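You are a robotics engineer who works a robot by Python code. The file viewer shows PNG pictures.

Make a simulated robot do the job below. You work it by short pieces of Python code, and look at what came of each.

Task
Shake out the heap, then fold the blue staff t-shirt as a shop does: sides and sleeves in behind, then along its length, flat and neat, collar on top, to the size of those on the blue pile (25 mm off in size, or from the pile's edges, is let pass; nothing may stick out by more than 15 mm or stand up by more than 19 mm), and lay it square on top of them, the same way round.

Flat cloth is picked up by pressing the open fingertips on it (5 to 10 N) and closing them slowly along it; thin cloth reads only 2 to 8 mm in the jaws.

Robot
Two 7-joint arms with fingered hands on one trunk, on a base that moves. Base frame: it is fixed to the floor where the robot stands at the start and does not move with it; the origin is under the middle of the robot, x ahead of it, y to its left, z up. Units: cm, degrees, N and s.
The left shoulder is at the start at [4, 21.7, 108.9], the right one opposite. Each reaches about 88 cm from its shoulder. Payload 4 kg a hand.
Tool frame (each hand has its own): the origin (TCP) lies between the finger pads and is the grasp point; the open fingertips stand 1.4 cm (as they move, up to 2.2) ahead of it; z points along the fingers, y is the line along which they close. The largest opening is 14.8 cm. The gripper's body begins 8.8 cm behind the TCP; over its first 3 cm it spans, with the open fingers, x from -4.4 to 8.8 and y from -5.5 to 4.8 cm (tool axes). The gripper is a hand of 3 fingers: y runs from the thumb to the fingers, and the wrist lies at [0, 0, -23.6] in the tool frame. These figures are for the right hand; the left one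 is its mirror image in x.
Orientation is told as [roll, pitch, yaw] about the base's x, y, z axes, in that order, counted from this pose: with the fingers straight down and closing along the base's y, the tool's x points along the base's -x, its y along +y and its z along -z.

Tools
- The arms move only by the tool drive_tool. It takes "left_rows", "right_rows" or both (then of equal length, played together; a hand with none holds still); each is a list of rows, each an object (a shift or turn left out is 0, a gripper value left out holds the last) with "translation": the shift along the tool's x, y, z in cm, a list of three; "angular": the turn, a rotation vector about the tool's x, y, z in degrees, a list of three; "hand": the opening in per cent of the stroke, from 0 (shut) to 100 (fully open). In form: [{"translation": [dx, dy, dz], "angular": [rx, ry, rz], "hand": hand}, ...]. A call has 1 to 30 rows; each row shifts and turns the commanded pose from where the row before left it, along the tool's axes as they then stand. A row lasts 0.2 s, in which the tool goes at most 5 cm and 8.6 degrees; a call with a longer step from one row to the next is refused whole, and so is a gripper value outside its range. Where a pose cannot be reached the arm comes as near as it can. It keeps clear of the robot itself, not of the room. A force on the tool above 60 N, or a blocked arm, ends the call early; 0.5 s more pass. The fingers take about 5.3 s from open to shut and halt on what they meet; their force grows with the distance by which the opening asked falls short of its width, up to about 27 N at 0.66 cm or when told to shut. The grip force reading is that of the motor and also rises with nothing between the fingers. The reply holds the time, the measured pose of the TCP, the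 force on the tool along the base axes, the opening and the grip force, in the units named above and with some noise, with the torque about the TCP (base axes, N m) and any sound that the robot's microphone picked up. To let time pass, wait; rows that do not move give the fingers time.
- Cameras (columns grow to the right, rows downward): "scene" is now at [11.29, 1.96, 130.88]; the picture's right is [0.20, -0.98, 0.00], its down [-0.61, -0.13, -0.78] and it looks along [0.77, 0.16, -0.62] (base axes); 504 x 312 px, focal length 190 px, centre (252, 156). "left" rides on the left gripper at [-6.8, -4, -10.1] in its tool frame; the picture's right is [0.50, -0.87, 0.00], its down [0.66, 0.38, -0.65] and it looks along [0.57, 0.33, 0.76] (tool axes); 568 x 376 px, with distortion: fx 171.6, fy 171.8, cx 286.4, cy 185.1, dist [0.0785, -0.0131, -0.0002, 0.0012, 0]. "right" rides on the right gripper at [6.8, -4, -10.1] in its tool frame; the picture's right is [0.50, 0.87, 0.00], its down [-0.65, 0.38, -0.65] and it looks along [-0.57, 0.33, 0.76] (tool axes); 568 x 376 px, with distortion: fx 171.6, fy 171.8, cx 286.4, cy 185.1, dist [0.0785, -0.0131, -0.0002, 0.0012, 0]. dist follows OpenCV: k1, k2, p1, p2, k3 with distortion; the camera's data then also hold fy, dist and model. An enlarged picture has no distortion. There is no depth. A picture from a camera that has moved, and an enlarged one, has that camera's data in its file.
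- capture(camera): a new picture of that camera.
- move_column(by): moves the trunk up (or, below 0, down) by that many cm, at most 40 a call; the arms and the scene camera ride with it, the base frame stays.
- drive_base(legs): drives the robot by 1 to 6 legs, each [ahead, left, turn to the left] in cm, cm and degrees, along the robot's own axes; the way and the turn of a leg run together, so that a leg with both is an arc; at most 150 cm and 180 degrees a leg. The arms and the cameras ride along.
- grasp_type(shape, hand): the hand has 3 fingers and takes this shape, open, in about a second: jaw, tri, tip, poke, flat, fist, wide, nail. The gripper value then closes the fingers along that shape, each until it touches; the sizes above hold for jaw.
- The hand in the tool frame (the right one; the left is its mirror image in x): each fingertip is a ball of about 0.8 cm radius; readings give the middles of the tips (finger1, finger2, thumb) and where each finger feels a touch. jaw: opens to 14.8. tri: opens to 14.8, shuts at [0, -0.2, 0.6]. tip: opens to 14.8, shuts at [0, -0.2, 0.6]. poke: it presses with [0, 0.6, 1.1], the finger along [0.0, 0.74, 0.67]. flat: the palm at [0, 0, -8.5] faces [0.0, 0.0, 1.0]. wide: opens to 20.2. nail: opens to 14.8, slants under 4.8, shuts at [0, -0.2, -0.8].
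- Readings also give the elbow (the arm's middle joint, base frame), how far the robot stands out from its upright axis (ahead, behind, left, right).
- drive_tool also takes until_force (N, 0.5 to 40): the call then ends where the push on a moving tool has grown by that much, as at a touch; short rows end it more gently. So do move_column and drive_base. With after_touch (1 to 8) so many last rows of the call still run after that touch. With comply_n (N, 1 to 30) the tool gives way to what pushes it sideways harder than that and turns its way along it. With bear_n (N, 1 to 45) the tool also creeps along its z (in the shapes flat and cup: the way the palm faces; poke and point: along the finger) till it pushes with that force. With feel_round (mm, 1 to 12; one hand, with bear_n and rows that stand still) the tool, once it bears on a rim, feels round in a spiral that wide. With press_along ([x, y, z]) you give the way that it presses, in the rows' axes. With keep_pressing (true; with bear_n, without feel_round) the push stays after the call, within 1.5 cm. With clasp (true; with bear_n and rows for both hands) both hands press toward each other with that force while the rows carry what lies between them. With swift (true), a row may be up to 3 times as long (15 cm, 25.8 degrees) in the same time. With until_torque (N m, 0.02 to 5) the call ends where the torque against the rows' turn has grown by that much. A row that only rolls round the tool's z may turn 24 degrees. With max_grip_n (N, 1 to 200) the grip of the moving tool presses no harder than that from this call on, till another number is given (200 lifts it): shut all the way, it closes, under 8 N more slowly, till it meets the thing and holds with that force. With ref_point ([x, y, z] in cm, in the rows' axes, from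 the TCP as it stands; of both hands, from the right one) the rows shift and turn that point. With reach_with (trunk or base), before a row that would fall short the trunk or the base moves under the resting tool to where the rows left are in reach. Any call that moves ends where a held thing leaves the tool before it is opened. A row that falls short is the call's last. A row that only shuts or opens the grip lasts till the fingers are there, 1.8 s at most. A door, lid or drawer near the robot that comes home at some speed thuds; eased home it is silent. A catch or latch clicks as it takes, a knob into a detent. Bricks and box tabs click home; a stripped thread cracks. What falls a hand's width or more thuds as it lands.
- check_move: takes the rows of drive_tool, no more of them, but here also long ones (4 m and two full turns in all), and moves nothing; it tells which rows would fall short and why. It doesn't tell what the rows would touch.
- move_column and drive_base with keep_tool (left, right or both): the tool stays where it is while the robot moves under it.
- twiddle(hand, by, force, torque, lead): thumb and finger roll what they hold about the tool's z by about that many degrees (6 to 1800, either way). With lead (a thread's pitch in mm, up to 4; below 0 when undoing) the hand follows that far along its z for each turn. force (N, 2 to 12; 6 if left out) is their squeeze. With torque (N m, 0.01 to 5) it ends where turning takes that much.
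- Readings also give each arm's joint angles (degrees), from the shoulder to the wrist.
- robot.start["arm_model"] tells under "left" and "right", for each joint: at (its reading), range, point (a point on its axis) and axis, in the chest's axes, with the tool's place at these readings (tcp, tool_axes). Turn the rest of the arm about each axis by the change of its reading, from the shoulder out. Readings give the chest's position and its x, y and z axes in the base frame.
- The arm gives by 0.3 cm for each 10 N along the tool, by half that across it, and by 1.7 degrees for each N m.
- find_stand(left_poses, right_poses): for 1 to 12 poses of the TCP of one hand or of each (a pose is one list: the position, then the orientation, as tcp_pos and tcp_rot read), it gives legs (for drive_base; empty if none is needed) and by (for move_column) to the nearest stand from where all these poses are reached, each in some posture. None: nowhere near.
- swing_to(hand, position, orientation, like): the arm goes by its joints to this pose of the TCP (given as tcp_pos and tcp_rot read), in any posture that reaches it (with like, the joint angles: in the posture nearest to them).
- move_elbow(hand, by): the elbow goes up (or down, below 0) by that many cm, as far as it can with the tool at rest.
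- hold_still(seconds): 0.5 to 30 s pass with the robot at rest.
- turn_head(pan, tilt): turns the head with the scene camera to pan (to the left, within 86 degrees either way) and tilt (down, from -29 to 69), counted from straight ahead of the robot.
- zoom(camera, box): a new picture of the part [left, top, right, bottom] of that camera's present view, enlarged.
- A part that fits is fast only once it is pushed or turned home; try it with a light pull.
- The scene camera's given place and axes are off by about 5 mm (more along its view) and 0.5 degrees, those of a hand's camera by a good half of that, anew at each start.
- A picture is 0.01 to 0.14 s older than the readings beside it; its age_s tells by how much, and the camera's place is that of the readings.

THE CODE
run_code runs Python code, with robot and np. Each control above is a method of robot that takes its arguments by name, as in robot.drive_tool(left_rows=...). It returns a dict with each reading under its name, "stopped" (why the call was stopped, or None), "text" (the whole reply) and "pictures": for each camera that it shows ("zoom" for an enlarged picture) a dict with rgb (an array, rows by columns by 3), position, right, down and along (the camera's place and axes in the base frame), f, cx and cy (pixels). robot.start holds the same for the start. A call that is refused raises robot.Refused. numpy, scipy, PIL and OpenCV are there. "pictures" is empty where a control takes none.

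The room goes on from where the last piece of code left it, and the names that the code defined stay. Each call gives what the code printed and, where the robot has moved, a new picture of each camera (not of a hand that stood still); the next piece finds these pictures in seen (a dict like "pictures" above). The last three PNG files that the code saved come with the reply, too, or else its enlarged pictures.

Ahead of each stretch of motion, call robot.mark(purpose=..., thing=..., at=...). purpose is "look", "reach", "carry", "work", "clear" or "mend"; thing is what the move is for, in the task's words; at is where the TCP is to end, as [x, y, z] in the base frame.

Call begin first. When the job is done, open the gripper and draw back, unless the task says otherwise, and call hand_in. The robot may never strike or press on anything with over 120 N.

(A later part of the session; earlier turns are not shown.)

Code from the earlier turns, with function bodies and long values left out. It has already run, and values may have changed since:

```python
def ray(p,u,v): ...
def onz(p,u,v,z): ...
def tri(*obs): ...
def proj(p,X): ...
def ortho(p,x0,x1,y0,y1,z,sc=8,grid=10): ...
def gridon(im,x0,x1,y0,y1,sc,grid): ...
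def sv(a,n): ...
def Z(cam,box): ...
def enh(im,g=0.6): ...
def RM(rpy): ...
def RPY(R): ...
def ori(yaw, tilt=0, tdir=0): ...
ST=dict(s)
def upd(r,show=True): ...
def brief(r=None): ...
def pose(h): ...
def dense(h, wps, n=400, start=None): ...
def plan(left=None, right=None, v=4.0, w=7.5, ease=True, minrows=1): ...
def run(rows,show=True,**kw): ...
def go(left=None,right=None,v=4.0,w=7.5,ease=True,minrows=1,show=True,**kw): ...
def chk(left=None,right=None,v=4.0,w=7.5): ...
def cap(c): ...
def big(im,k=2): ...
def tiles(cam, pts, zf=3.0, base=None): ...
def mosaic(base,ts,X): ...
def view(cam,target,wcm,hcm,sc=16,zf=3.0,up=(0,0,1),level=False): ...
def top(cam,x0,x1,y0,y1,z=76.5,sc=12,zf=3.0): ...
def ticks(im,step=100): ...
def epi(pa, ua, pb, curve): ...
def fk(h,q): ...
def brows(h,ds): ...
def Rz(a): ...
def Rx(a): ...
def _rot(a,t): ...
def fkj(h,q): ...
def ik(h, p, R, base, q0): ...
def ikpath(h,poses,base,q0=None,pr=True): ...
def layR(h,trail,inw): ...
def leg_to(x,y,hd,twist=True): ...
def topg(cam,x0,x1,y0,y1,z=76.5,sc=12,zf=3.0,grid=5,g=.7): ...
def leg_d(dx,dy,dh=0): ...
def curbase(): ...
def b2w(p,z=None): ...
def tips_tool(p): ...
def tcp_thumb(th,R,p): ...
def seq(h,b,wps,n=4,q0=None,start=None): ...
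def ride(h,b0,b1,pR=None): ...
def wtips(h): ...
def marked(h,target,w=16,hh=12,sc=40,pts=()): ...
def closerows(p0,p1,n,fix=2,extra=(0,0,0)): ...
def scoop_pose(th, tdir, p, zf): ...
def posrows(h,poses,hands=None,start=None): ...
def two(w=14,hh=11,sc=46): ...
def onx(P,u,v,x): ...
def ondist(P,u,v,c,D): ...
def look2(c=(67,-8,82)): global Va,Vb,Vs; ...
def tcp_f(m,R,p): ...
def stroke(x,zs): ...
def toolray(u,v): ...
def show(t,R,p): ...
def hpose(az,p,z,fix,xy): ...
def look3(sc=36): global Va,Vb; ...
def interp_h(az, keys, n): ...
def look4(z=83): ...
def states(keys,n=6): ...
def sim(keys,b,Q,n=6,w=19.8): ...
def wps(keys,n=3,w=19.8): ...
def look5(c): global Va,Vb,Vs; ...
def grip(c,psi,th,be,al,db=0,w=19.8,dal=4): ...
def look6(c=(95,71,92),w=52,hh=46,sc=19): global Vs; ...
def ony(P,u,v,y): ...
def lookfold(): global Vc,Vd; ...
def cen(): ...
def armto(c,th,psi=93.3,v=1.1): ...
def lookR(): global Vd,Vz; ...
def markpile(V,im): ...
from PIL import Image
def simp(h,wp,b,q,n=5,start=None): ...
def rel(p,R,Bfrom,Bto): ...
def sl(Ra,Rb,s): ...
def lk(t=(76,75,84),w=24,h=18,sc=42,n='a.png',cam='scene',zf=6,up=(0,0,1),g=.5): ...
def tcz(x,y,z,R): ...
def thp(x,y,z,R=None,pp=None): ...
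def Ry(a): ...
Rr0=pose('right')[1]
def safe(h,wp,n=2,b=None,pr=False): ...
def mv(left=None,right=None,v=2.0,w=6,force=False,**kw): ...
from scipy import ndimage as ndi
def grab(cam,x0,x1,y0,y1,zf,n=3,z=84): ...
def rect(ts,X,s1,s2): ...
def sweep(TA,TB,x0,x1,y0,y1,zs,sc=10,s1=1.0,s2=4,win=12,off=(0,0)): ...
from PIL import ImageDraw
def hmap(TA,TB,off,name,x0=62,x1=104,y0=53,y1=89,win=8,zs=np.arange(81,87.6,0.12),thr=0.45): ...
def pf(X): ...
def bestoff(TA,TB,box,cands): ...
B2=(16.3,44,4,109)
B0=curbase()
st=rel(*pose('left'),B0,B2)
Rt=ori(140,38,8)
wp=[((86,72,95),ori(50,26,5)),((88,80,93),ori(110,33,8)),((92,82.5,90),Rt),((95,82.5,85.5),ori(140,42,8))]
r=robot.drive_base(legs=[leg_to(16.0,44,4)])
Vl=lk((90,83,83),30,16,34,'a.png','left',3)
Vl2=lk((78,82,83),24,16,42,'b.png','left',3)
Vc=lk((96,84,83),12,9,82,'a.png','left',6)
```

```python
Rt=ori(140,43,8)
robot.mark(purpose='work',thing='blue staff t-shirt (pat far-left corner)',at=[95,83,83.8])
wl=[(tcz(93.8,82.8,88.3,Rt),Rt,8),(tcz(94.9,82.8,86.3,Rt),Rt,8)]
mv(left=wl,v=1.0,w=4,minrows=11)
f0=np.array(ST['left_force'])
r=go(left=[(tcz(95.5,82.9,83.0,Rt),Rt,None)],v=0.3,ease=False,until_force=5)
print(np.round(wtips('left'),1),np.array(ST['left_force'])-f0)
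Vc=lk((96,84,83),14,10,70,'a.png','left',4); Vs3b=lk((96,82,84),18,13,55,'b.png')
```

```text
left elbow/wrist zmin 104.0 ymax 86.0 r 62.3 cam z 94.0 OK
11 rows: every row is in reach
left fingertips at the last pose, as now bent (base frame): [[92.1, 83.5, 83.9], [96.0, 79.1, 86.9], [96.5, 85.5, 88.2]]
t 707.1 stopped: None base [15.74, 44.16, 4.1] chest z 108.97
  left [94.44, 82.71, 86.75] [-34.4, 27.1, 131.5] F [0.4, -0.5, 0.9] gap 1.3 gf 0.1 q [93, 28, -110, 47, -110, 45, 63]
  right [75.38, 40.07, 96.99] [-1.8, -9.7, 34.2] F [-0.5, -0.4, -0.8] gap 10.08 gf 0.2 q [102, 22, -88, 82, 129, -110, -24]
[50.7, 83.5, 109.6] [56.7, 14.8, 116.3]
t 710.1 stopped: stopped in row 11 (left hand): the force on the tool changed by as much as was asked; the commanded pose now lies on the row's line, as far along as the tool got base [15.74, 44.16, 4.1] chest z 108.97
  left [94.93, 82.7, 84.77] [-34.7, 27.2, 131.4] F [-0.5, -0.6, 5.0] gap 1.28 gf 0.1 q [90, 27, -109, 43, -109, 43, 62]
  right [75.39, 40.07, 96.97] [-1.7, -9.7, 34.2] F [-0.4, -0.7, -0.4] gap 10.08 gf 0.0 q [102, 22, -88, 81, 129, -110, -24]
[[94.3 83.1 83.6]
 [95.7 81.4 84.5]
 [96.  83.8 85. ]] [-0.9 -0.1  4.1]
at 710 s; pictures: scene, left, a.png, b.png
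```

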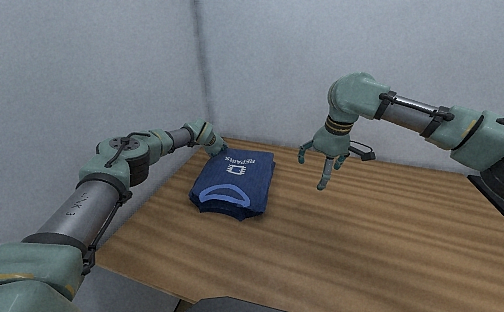

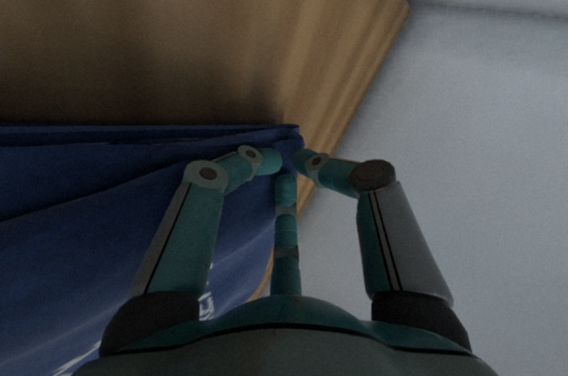

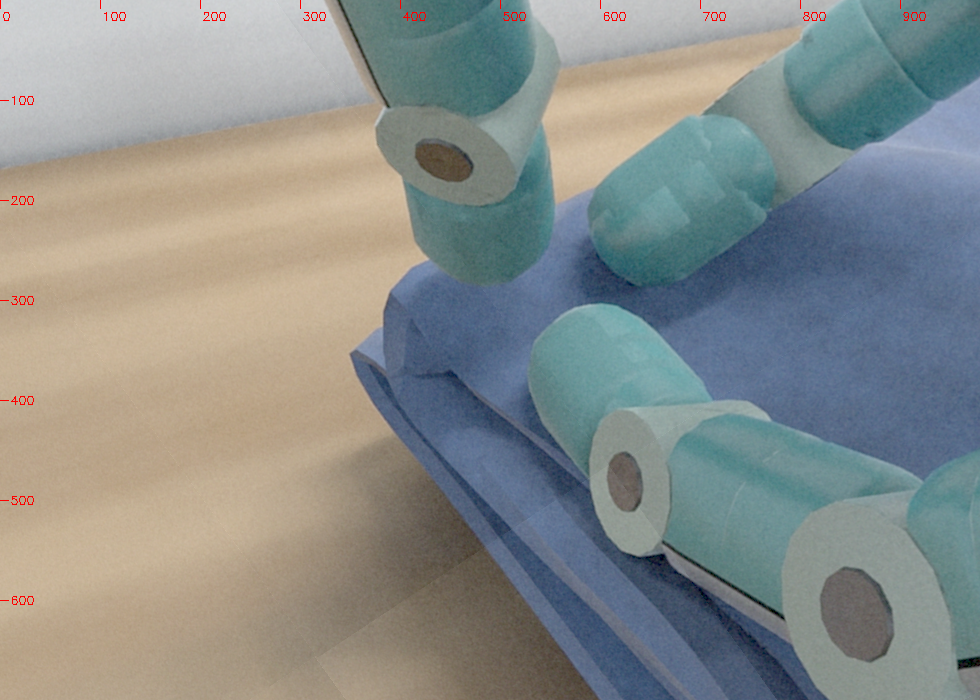

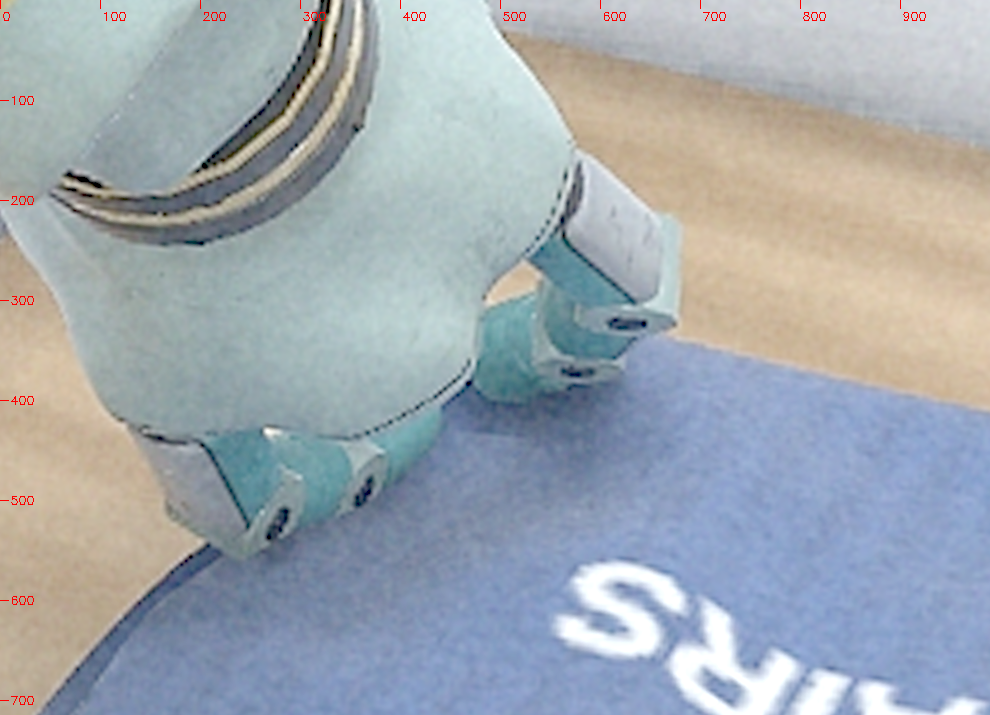

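```python
p0,R0_=pose('left')
wl=[(p0+[1.5,0.1,0.05],None,None)]
mv(left=wl,v=0.3,w=4)
Vc=lk((96,84,83),14,10,70,'a.png','left',4)
p1,_=pose('left')
mv(left=[(p1+[0,0,1.5],None,None),(p1+[-1.5,0.3,4],None,None),((89,82.3,90),None,None)],v=1.2)
Vc2=lk((96,84,83),12,9,82,'b.png','left',6); Vs3b=lk((96,82,84),18,13,55,'c.png')
```

```text
left elbow/wrist zmin 102.0 ymax 80.6 r 64.4 cam z 92.0 OK
7 rows: every row is in reach
left fingertips at the last pose, as now bent (base frame): [[95.9, 83.2, 83.4], [97.2, 81.6, 84.4], [97.4, 83.9, 84.9]]
t 712.6 stopped: None base [15.74, 44.16, 4.1] chest z 108.97
  left [96.33, 82.83, 84.9] [-34.6, 27.1, 131.5] F [-3.3, -1.3, 5.8] gap 1.26 gf 0.0 q [88, 22, -105, 32, -102, 44, 51]
  right [75.35, 40.02, 97.01] [-1.7, -9.7, 34.2] F [0.1, -0.4, 0.0] gap 10.08 gf 0.2 q [102, 22, -88, 81, 129, -110, -24]
[52.4, 79.7, 106.81] [56.7, 14.8, 116.2]
left elbow/wrist zmin 102.9 ymax 88.5 r 64.2 cam z 92.9 OK
11 rows: every row is in reach
left fingertips at the last pose, as now bent (base frame): [[88.4, 82.7, 88.4], [89.8, 81.0, 89.5], [90.0, 83.4, 90.0]]
t 716.3 stopped: None base [15.74, 44.16, 4.1] chest z 108.97
  left [88.88, 82.31, 89.76] [-34.8, 27.2, 131.3] F [0.5, -0.6, 0.4] gap 1.26 gf 0.0 q [100, 39, -114, 72, -124, 51, 81]
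  right [75.4, 40.09, 96.98] [-1.8, -9.7, 34.2] F [0.1, 0.0, -0.8] gap 10.08 gf 0.1 q [102, 22, -88, 82, 129, -110, -24]
[46.7, 89.2, 113.3] [56.7, 14.8, 116.3]
at 716 s; pictures: scene, left, a.png, b.png, c.png
```

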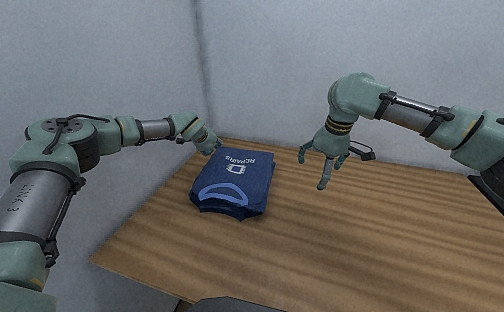

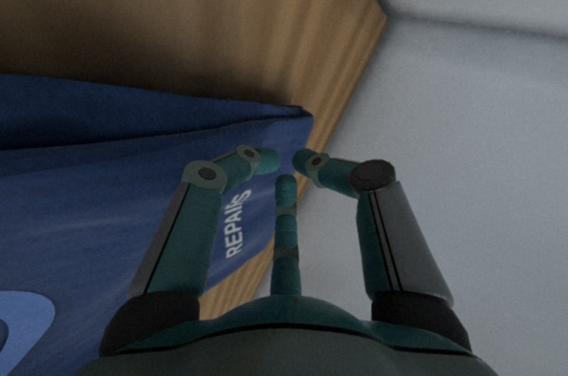

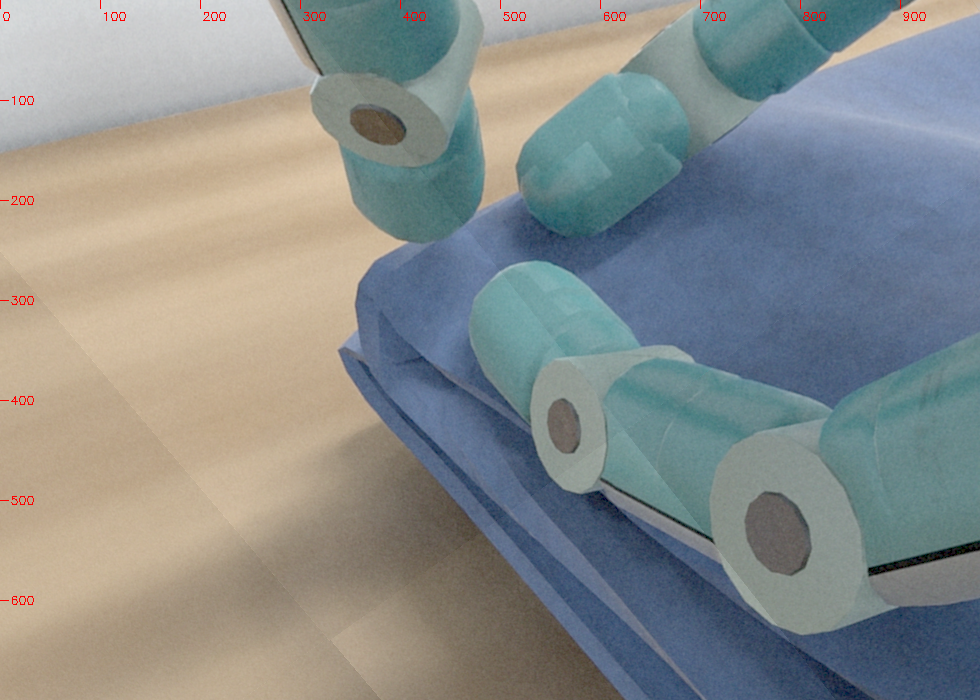

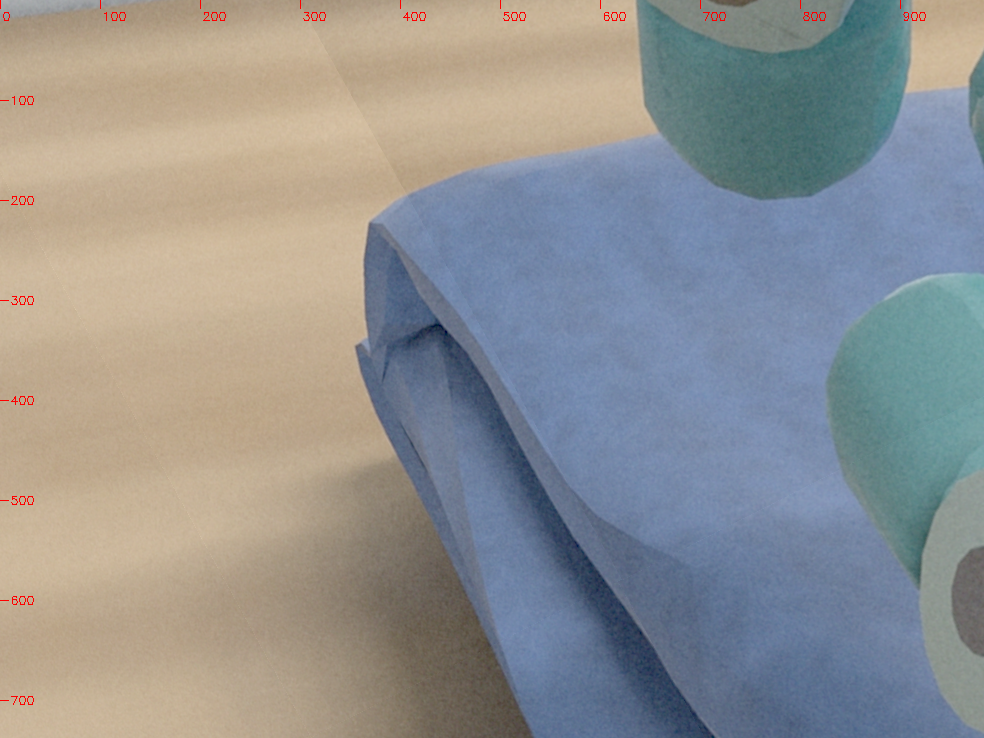

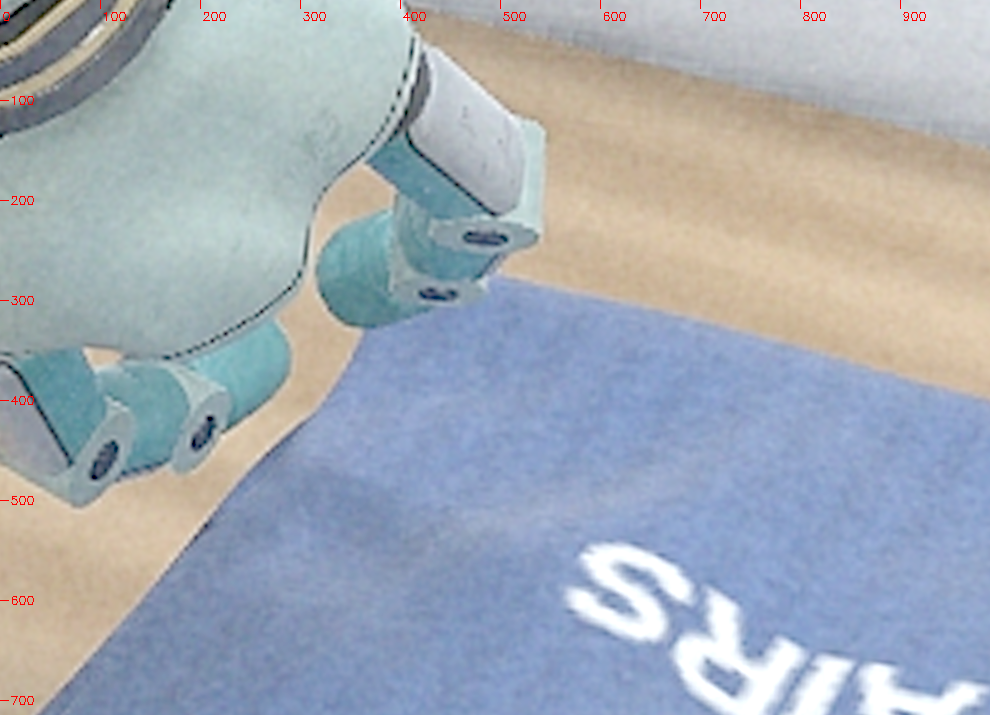

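```python
TS=grab('scene',62,104,53,89,6,n=4); TR=grab('right',62,104,53,89,6,n=2); TL=grab('left',66,104,56,89,4,n=2)
o1=bestoff(TS,TR,(72,92,60,76),[(0,y) for y in np.arange(-0.6,1.61,0.2)])
o2=bestoff(TS,TL,(78,96,70,82),[(0,y) for y in np.arange(-1.6,1.61,0.2)]); print(o1,o2)
H1,Q1=hmap(TS,TR,o1,'a.png',win=10); H2,Q2=hmap(TS,TL,o2,'b.png',win=10)
Vr=lk((84,70,84),46,20,22,'c.png','right',6)
```

```text
[0.36 0.38 0.39 0.4  0.4  0.43 0.48 0.53 0.54 0.52 0.49 0.45]
[0.24 0.25 0.26 0.27 0.26 0.27 0.26 0.26 0.27 0.26 0.25 0.25 0.24 0.25 0.24 0.24 0.25]
(0, np.float64(1.0)) (0, np.float64(-1.0000000000000002))
at 716 s; pictures: a.png, b.png, c.png
```

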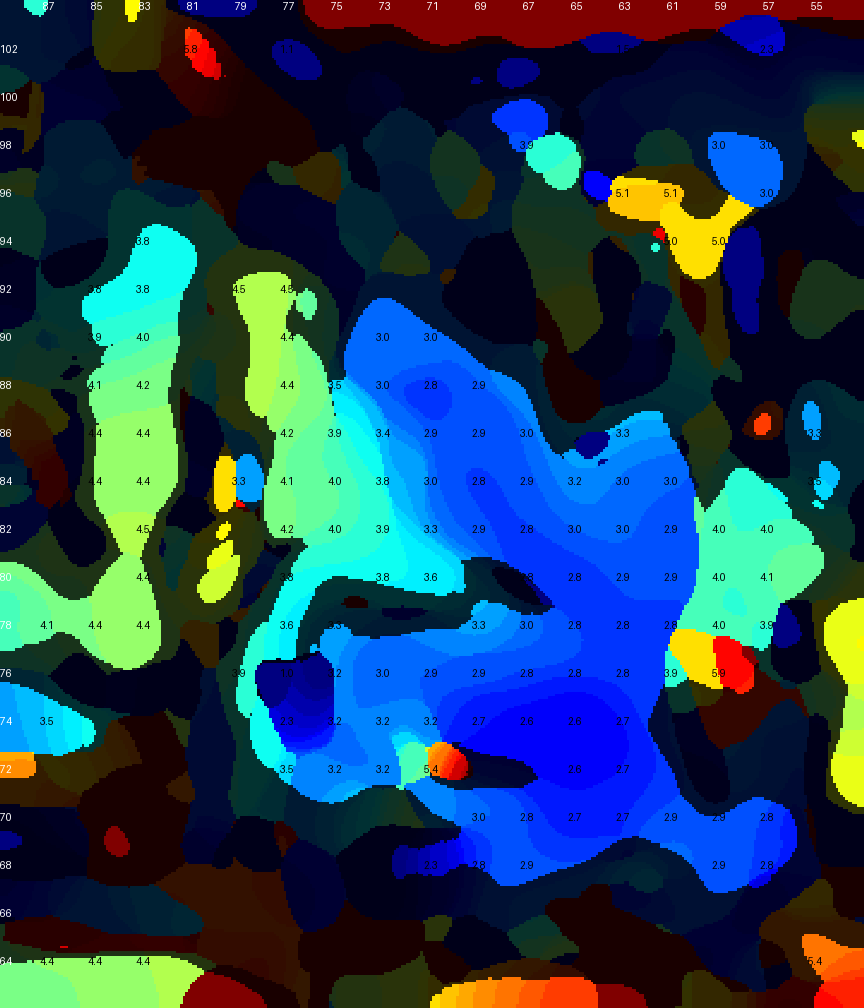

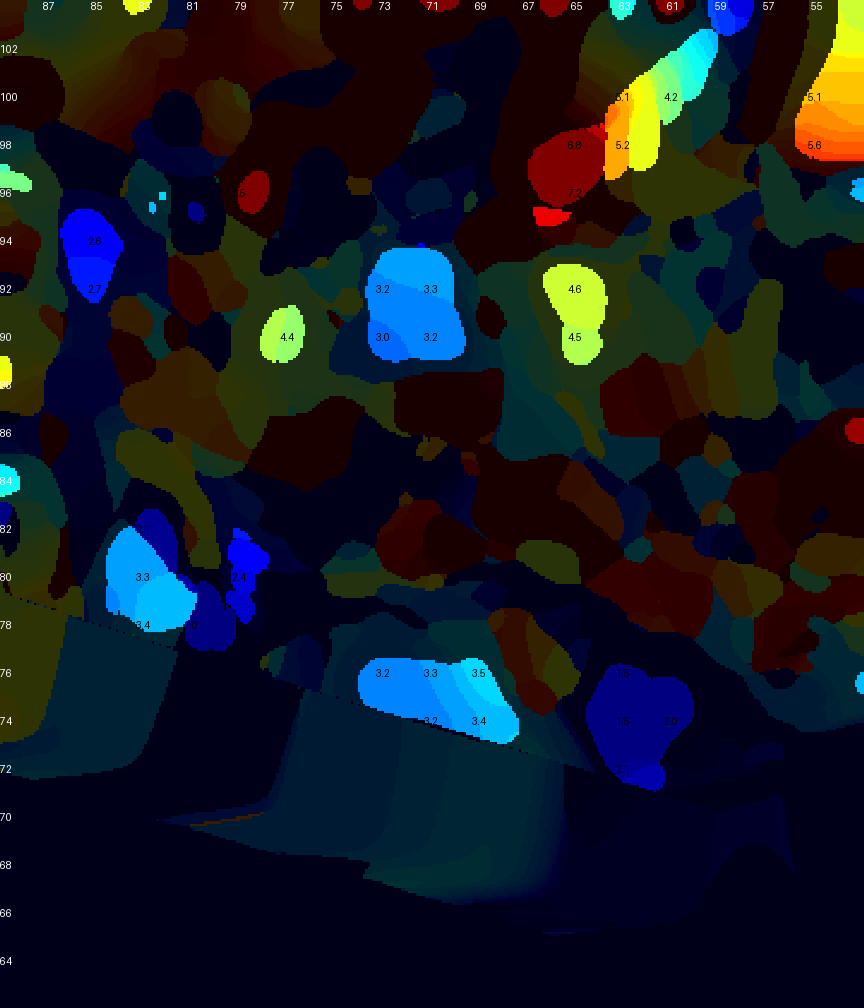

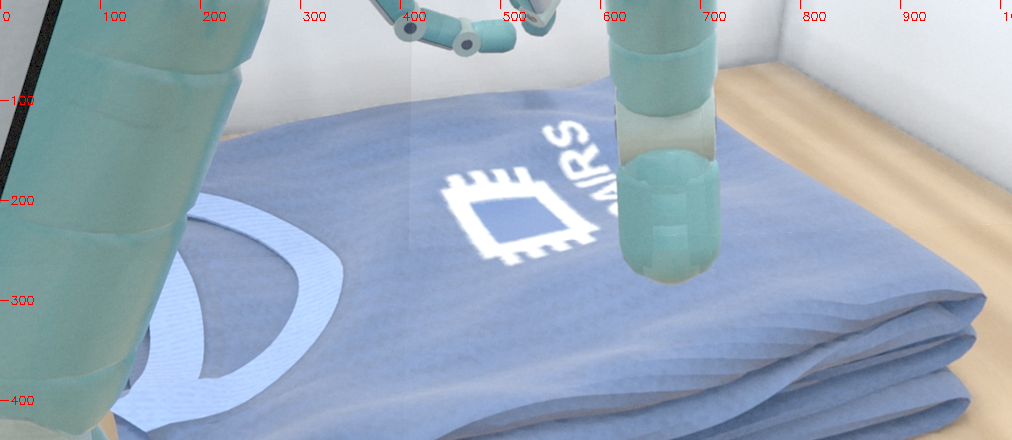

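```python
def sil(V,u0,u1,v0,v1,step=25):
    im=V['rgb'].astype(float); b=(im[...,2]-im[...,0])/(im.sum(2)+20)*3; b=ndi.gaussian_filter(b,1.2); out=[]
    for u in range(u0,u1,step):
        col=b[v0:v1,u]; k=np.where((col[:-8]>0.33)&(col[8:]>0.33))[0]
        out.append(v0+k[0] if len(k) else -1)
    return np.array(out)
Va=view('right',(84,80,84.5),30,10,sc=36,zf=6)
sv(ticks(enh(Va['rgb'],.5)),'a.png'); s0=sil(Va,200,800,60,340,30); print(s0)
Rt=ori(150,40,20)
robot.mark(purpose='work',thing='blue staff t-shirt (pat left side)',at=[85,80,85])
wl=[(tcz(85.2,80.4,87.2,Rt),Rt,None)]
mv(left=wl,v=1.2,w=4)
f0=np.array(ST['left_force'])
r=go(left=[(tcz(85.2,80.4,83.6,Rt),Rt,None)],v=0.3,ease=False,until_force=8)
print(np.round(wtips('left'),1),np.array(ST['left_force'])-f0)
r=robot.hold_still(seconds=1.0); upd(r,False)
p1,_=pose('left')
mv(left=[(p1+[0,0,3.6],None,None)],v=1.2)
Vb=view('right',(84,80,84.5),30,10,sc=36,zf=6)
sv(ticks(enh(Vb['rgb'],.5)),'b.png'); s1=sil(Vb,200,800,60,340,30); print(s1, np.round((s1-s0)/36,2))
```

```text
[175 167 161 157 153 148 143 138 134 131 129 126 123 120 117 116 114 113 113 113]
left elbow/wrist zmin 105.7 ymax 88.4 r 54.8 cam z 95.6 OK
6 rows: every row is in reach
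left fingertips at the last pose, as now bent (base frame): [[84.2, 80.5, 86.3], [86.0, 79.2, 87.3], [85.8, 81.5, 87.9]]
t 718.9 stopped: None base [15.74, 44.16, 4.1] chest z 109.0
  left [84.95, 80.21, 87.6] [-32.9, 24.5, 142.8] F [0.1, -0.2, 1.0] gap 1.26 gf 0.1 q [103, 37, -119, 83, -136, 63, 100]
  right [75.39, 40.08, 96.99] [-1.8, -9.7, 34.2] F [0.1, 0.1, -0.8] gap 10.08 gf 0.0 q [102, 22, -88, 82, 129, -110, -24]
[47.1, 88.3, 114.6] [56.7, 14.8, 116.3]
t 722.0 stopped: None base [15.74, 44.16, 4.1] chest z 109.01
  left [84.83, 80.32, 84.59] [-32.4, 24.2, 143.0] F [-0.6, -0.6, 8.4] gap 1.3 gf 0.0 q [99, 37, -119, 82, -138, 61, 102]
  right [75.34, 40.04, 97.02] [-1.8, -9.7, 34.2] F [0.0, -0.1, -1.0] gap 10.08 gf 0.1 q [102, 22, -88, 81, 129, -110, -24]
[[84.2 80.6 83.7]
 [85.8 79.2 84.3]
 [85.7 81.6 84.7]] [-0.7 -0.4  7.4]
left elbow/wrist zmin 104.6 ymax 88.1 r 53.5 cam z 94.5 OK
5 rows: every row is in reach
left fingertips at the last pose, as now bent (base frame): [[84.2, 80.6, 86.5], [85.8, 79.2, 87.4], [85.7, 81.6, 88.0]]
t 725.6 stopped: None base [15.74, 44.16, 4.1] chest z 109.0
  left [84.84, 80.36, 87.69] [-32.4, 24.2, 143.0] F [-0.3, -0.9, 0.5] gap 1.35 gf 0.0 q [103, 37, -118, 83, -135, 64, 98]
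  right [75.38, 40.08, 97.0] [-1.8, -9.7, 34.2] F [-0.1, -0.5, -0.8] gap 10.08 gf 0.0 q [102, 22, -88, 82, 129, -110, -24]
[47.0, 88.5, 114.4] [56.7, 14.8, 116.3]
[176 168 162 158 153  60  93  66  76 125  85  82  94  64  60 111 108 104 103 101] [ 0.03  0.03  0.03  0.03  0.   -2.44 -1.39 -2.   -1.61 -0.17 -1.22 -1.22 -0.81 -1.56 -1.58 -0.14 -0.17 -0.25 -0.28 -0.33]
at 726 s; pictures: scene, left, a.png, b.png
```

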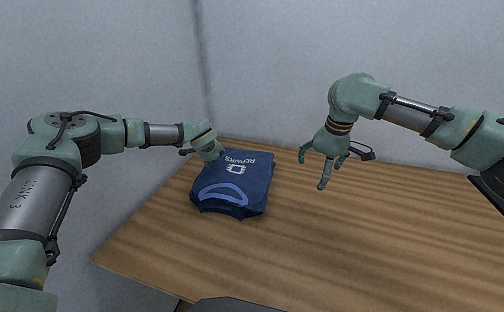

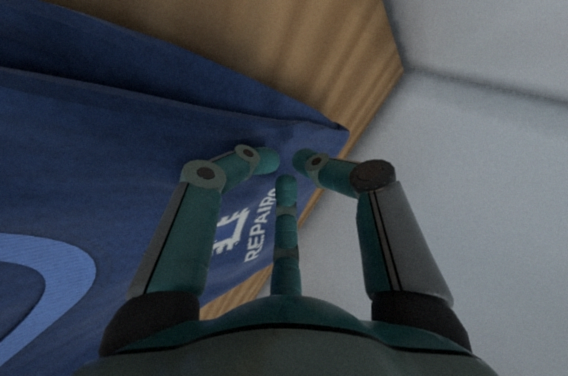

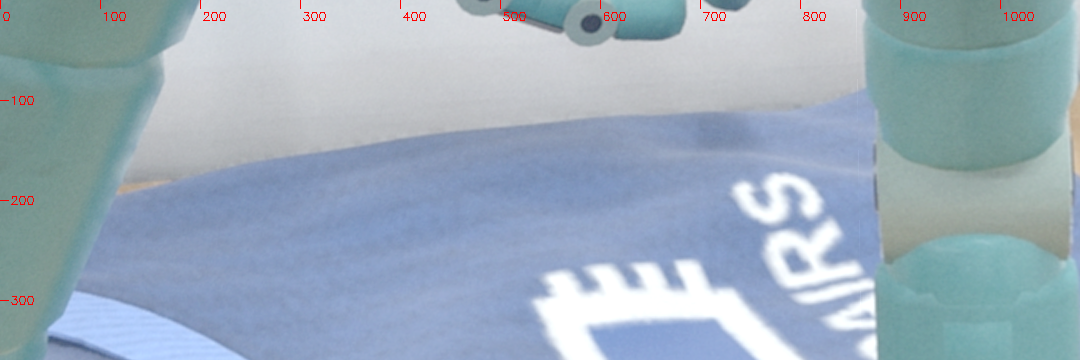

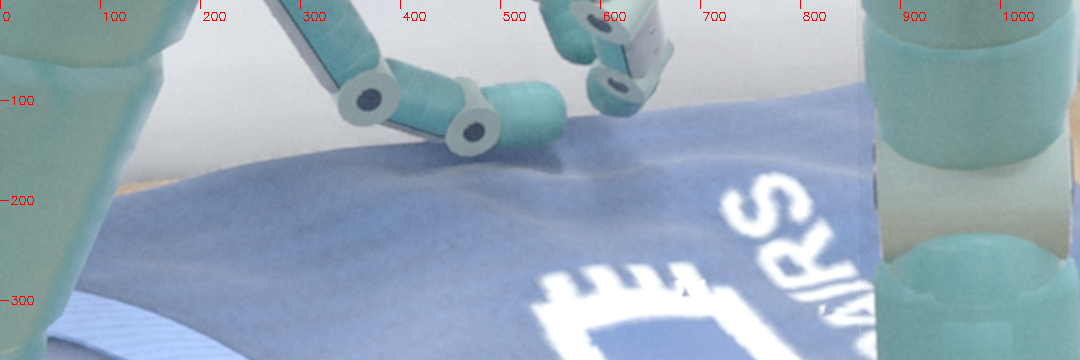

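```python
Rv=Rz(8)@Ry(-50)@Rr0
pc=np.array([78,40,85.0]); tv=pc-Rv@[6.8,-4,-10.1]; print(tv, np.round(tv+tips_tool(90)@Rv.T,1))
robot.mark(purpose='look',thing='blue staff t-shirt (height)',at=tv.round(1).tolist())
pl,Rl=pose('left'); pr,Rr_=pose('right')
try:
    safe('right',[((tv+pr)/2+[0,0,3],sl(Rr_,Rv,.6)),(tv,Rv)])
    for pp in (30,50,70): print(pp,np.round(tv+tips_tool(pp)@Rv.T,1).tolist())
except Exception as e: print(e)
```

```text
[84.54 50.44 88.53] [[79.5 53.  83.6]
 [85.4 53.9 95.1]
 [89.8 45.6 86.2]]
right elbow/wrist zmin 93.0 ymax 35.3 r 51.7 cam z 82.9 OK
30 [[82.7, 51.7, 86.4], [85.1, 52.1, 91.1], [86.9, 48.8, 87.5]]
50 [[81.7, 52.2, 85.5], [85.2, 52.7, 92.4], [87.9, 47.7, 87.1]]
70 [[80.6, 52.6, 84.6], [85.3, 53.3, 93.8], [88.8, 46.7, 86.6]]
at 726 s; pictures: none, as the robot has not moved
```

```python
pc=np.array([79,37,85.0]); tv=pc-Rv@[6.8,-4,-10.1]
mv(left=[(pl+[1,0,4],None,None),((87,80,95),ori(150,30,15),None)],right=[((tv+pr)/2+[0,0,2],sl(Rr_,Rv,.55),10),(tv,Rv,10)],v=2.5,w=7)
c_=cap('right'); print(c_['position'])
Vh=view('right',(83,70,83),46,12,sc=28,zf=6,level=True); sv(ticks(enh(Vh['rgb'],.5)),'a.png')
```

```text
left elbow/wrist zmin 107.8 ymax 87.7 r 58.8 cam z 97.7 OK
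right elbow/wrist zmin 93.2 ymax 35.0 r 52.1 cam z 82.9 OK
11 rows: every row is in reach
left fingertips at the last pose, as now bent (base frame): [[86.0, 80.1, 93.8], [87.9, 78.8, 94.7], [87.8, 81.2, 95.0]]
right fingertips at the last pose, as now bent (base frame): [[81.7, 49.6, 84.6], [86.3, 50.3, 93.8], [89.8, 43.7, 86.7]]
t 728.7 stopped: None base [15.74, 44.16, 4.1] chest z 109.01
  left [86.99, 79.86, 95.08] [-22.3, 21.1, 145.9] F [-0.3, -0.5, 0.4] gap 1.28 gf 0.0 q [108, 32, -114, 64, -111, 71, 71]
  right [85.55, 47.34, 88.53] [38.1, -62.8, 8.4] F [-1.1, -3.1, -0.4] gap 1.44 gf 0.1 q [60, 29, -61, 87, 66, -37, -57]
[48.4, 85.4, 117.8] [52.2, 10.0, 93.6]
[78.92 36.87 84.95]
at 729 s; pictures: scene, right, left, a.png
```

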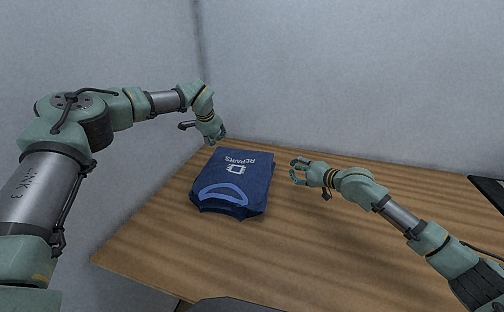

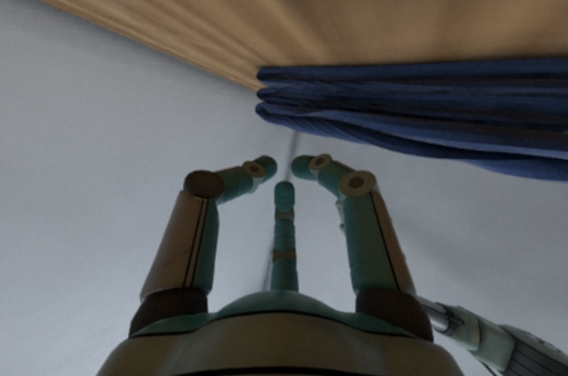

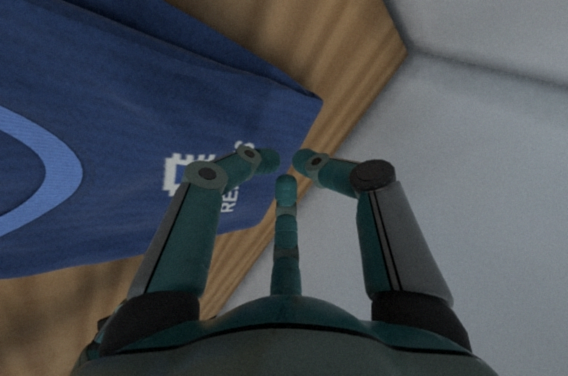

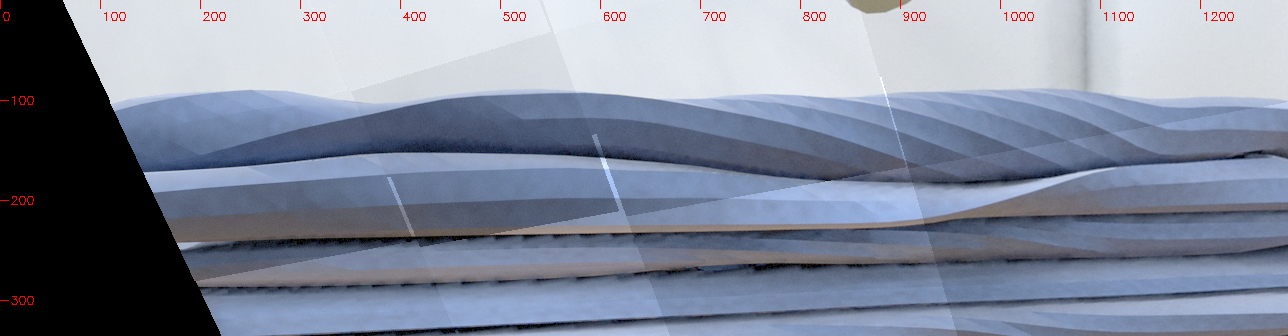

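```python
def ortho_y(cam,y,x0,x1,z0,z1,sc=30,zf=4):
    xs=x0+np.arange(int((x1-x0)*sc))/sc; zs=z1-np.arange(int((z1-z0)*sc))/sc
    ZZ,XX=np.meshgrid(zs,xs,indexing='ij'); X=np.stack([XX,y+(XX-83)*0.07,ZZ],-1)
    base,ts=tiles(cam,X[::15,::15],zf); im=Image.fromarray(enh(mosaic(base,ts,X),.5)); d=ImageDraw.Draw(im)
    for z in range(int(z0)+1,int(z1)+1):
        v=(z1-z)*sc; d.text((2,v-5),str(z),fill='red')
        for x in np.arange(x0+1,x1,1.0): d.line([((x-x0)*sc-4,v),((x-x0)*sc+4,v)],fill='red')
    for x in range(int(x0)+2,int(x1),2): d.text(((x-x0)*sc-6,0),str(x),fill='red')
    return np.array(im)
sv(ortho_y('right',56.9,64,104,76,88,sc=32),'a.png')
print(c_['position'],c_['along'],c_['right'],c_['down'])
```

```text
[78.92 36.87 84.95] [0.5  0.81 0.32] [-0.8   0.57 -0.2 ] [-0.35 -0.16  0.92]
at 729 s; pictures: a.png
```

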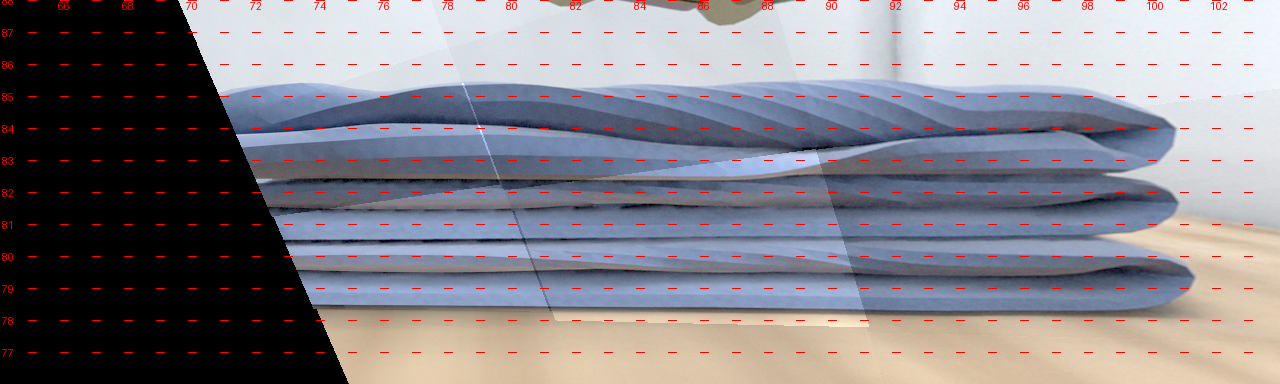

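```python
robot.mark(purpose='clear',thing='blue staff t-shirt',at=[80,45,103])
pr,Rr_=pose('right')
mv(right=[(pr+[-0.5,0,2.2],Rz(10)@Rr_,None)],v=1.0,w=4)
c_=cap('right'); print(c_['position'])
sv(ortho_y('right',81.5,62,104,80,89,sc=30,zf=6),'a.png')
sv(ortho_y('right',56.9,63,104,76,88,sc=30,zf=4),'b.png')
```

```text
right elbow/wrist zmin 95.9 ymax 29.4 r 53.9 cam z 83.9 OK
4 rows: every row is in reach
right fingertips at the last pose, as now bent (base frame): [[84.2, 48.1, 89.6], [85.4, 48.5, 91.9], [86.5, 47.0, 90.1]]
t 730.1 stopped: None base [15.74, 44.16, 4.1] chest z 109.01
  left [87.0, 79.87, 95.06] [-22.3, 21.1, 145.9] F [-0.1, -0.4, 0.4] gap 1.28 gf 0.1 q [108, 32, -114, 64, -111, 71, 71]
  right [85.1, 47.35, 90.71] [38.0, -62.8, 18.4] F [-1.6, -2.5, -0.9] gap 1.44 gf 0.1 q [65, 30, -64, 82, 96, -36, -84]
[48.4, 85.4, 117.8] [53.3, 9.2, 96.61]
[80.38 35.89 87.14]
at 730 s; pictures: scene, right, a.png, b.png
```

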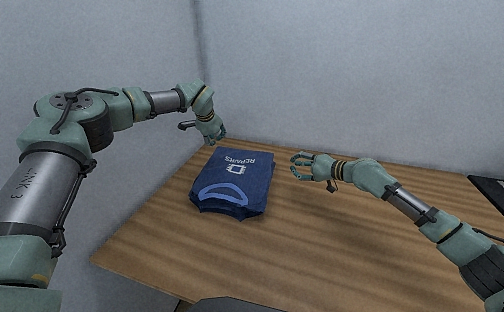

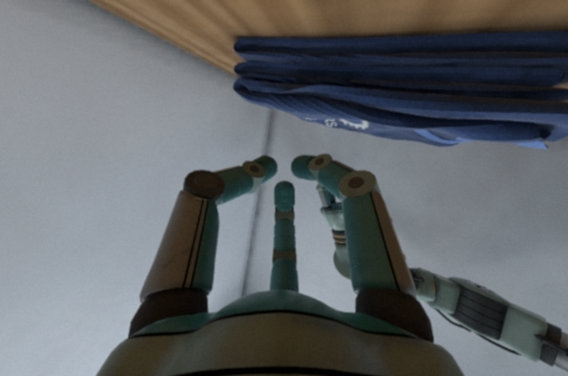

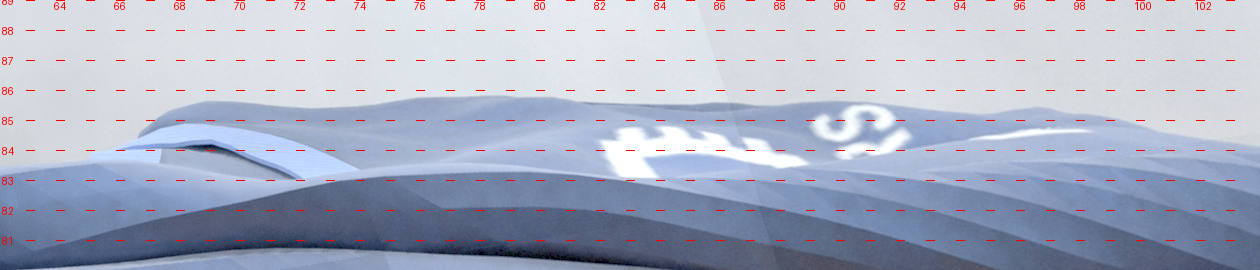

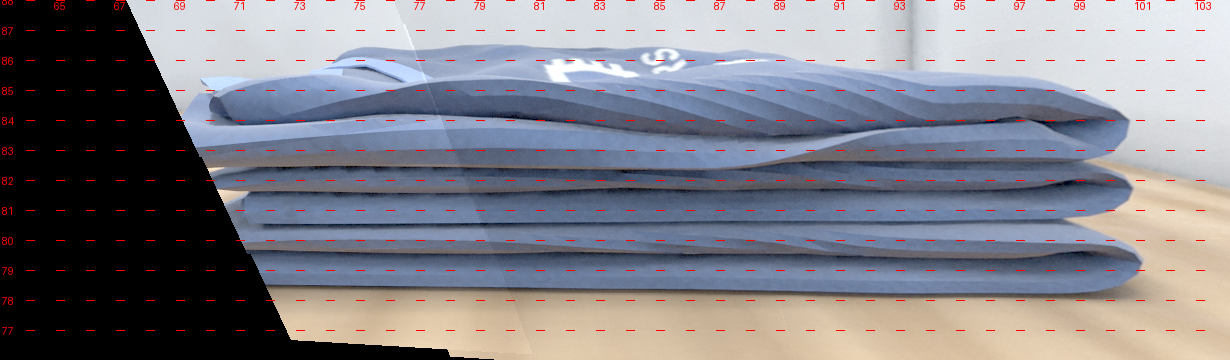

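```python
robot.mark(purpose='reach',thing='blue staff t-shirt (right hem corner)',at=[73,57,99])
pr,Rr_=pose('right'); Rq=ori(22,10,35)
mv(right=[((80,51,96),sl(Rr_,Rq,.5),55),((73,57.5,99),Rq,55)],v=3,w=7)
print(cap('right')['position'])
sv(topg('right',60,104,50,90,z=84.3,sc=24,zf=4,grid=2,g=.55),'a.png')
sv(topg('left',62,104,60,92,z=84.3,sc=24,zf=4,grid=2,g=.55),'b.png')
Vs=lk((72,62,83.5),22,15,45,'c.png')
```

```text
right elbow/wrist zmin 103.0 ymax 55.1 r 59.7 cam z 91.6 OK
11 rows: every row is in reach
right fingertips at the last pose, as now bent (base frame): [[71.6, 57.8, 98.2], [74.0, 58.7, 98.7], [73.6, 56.2, 98.4]]
t 732.9 stopped: None base [15.74, 44.16, 4.1] chest z 109.02
  left [87.01, 79.91, 95.05] [-22.3, 21.1, 145.9] F [0.1, -0.6, 0.2] gap 1.28 gf 0.1 q [108, 32, -114, 64, -111, 71, 71]
  right [72.97, 57.6, 99.04] [2.2, -9.7, 21.9] F [0.5, -1.6, 0.2] gap 8.05 gf 0.0 q [107, -3, -94, 61, 134, -104, -12]
[48.4, 85.4, 117.9] [56.0, 30.5, 119.7]
[ 66.73  50.41 107.7 ]
at 733 s; pictures: scene, right, a.png, b.png, c.png
```

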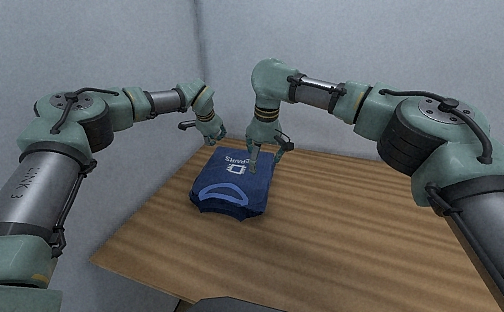

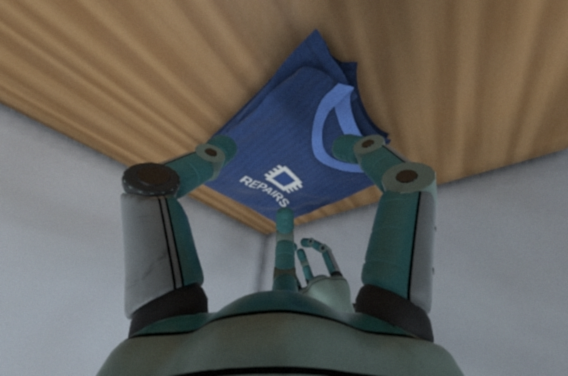

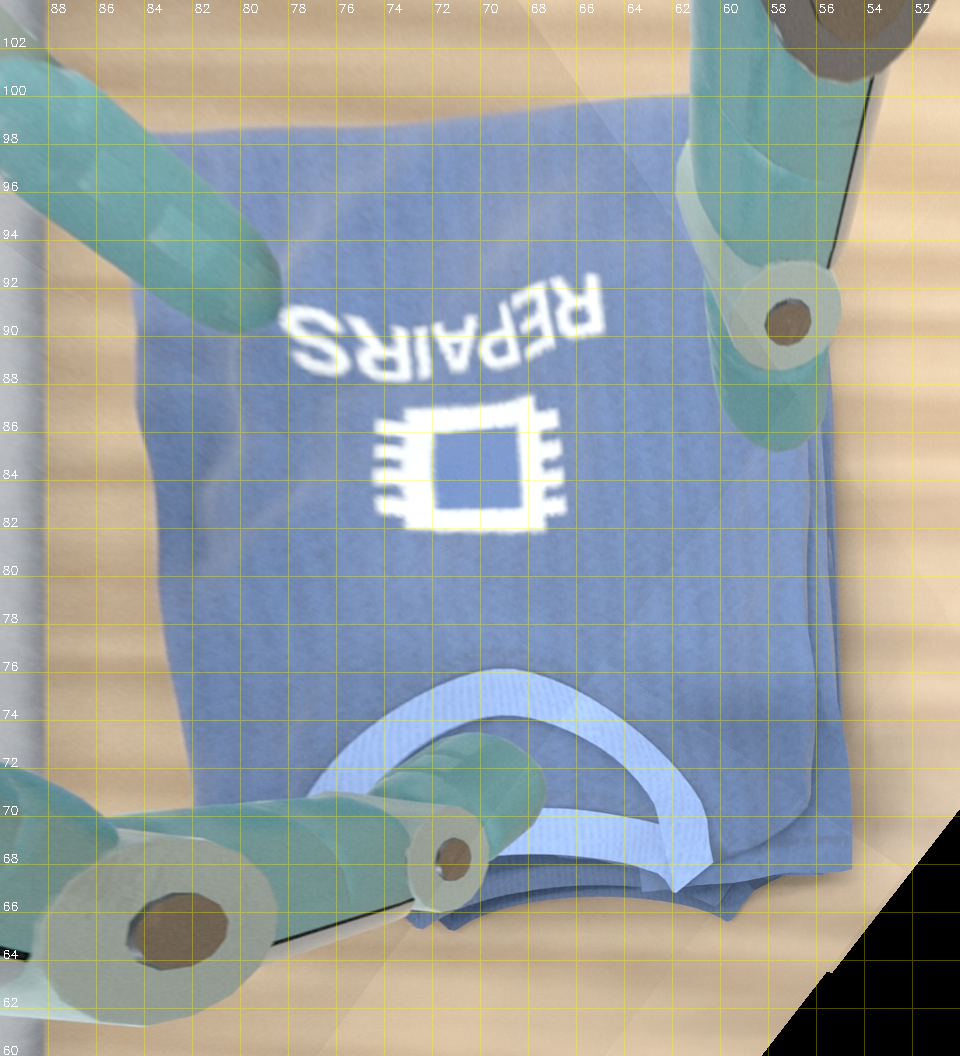

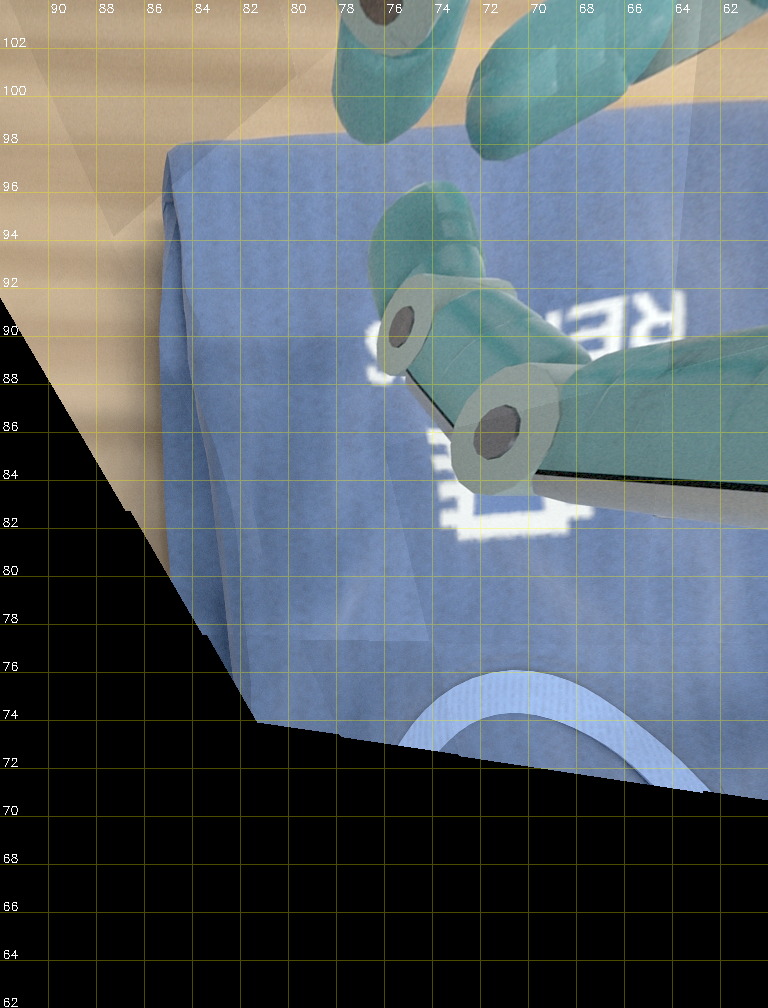

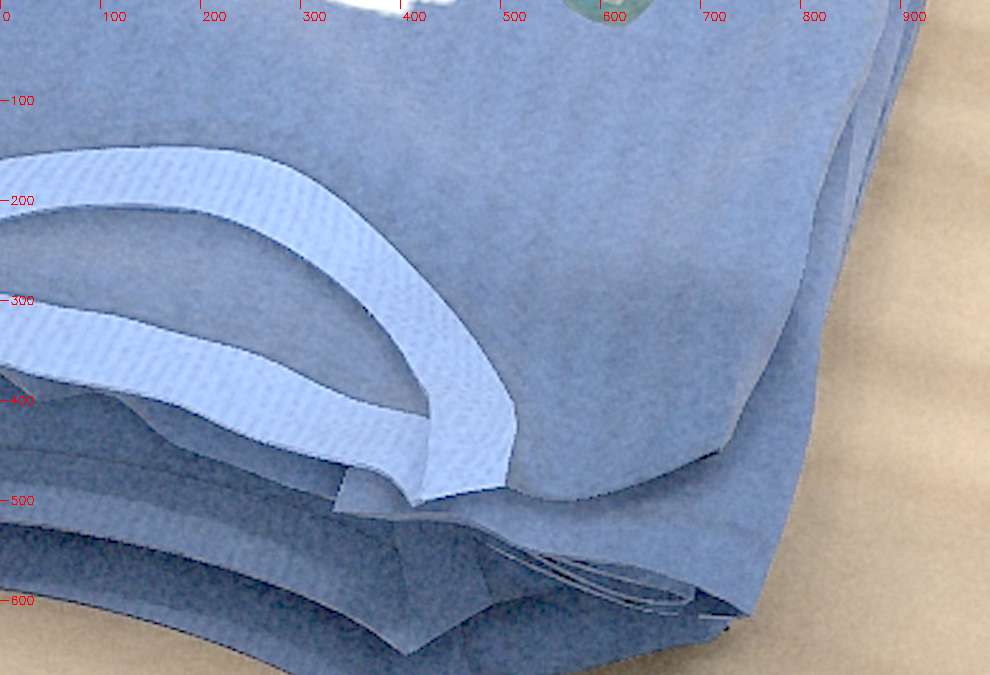

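```python
az=-76; p=55
P0,R0q=hpose(az,p,(83.3,86.6,83.2),0,(66.1,56.0)); print(np.round(P0+tips_tool(p)@R0q.T,1))
robot.mark(purpose='reach',thing='blue staff t-shirt (right hem corner)',at=P0.round(1).tolist())
mv(right=[(P0+[-0.5,0,4],R0q,p),(P0,R0q,p)],v=1.8,w=5)
print(np.round(wtips('right'),1))
Vr=lk((70,57,83.3),14,10,70,'a.png','right',3); Vs=lk((70,57,83.3),14,10,70,'b.png')
```

```text
[[66.1 56.  83.3]
 [73.7 57.5 86.6]
 [72.  49.9 83.2]]
right elbow/wrist zmin 105.8 ymax 50.8 r 53.3 cam z 90.5 OK
10 rows: every row is in reach
right fingertips at the last pose, as now bent (base frame): [[66.1, 55.9, 83.3], [73.7, 57.4, 86.6], [71.9, 50.0, 83.2]]
t 735.6 stopped: None base [15.74, 44.16, 4.1] chest z 108.98
  left [86.99, 79.92, 95.05] [-22.3, 21.1, 145.9] F [0.4, -0.5, 0.1] gap 1.28 gf 0.1 q [108, 32, -114, 64, -111, 71, 71]
  right [70.32, 54.22, 84.89] [15.1, -23.0, 10.8] F [-0.3, -1.1, -0.1] gap 8.05 gf 0.1 q [92, 15, -98, 99, 91, -74, 11]
[48.4, 85.4, 117.8] [58.1, 19.0, 110.0]
[[66.  55.9 83.3]
 [73.6 57.4 86.6]
 [71.9 49.9 83.2]]
at 736 s; pictures: scene, right, a.png, b.png
```

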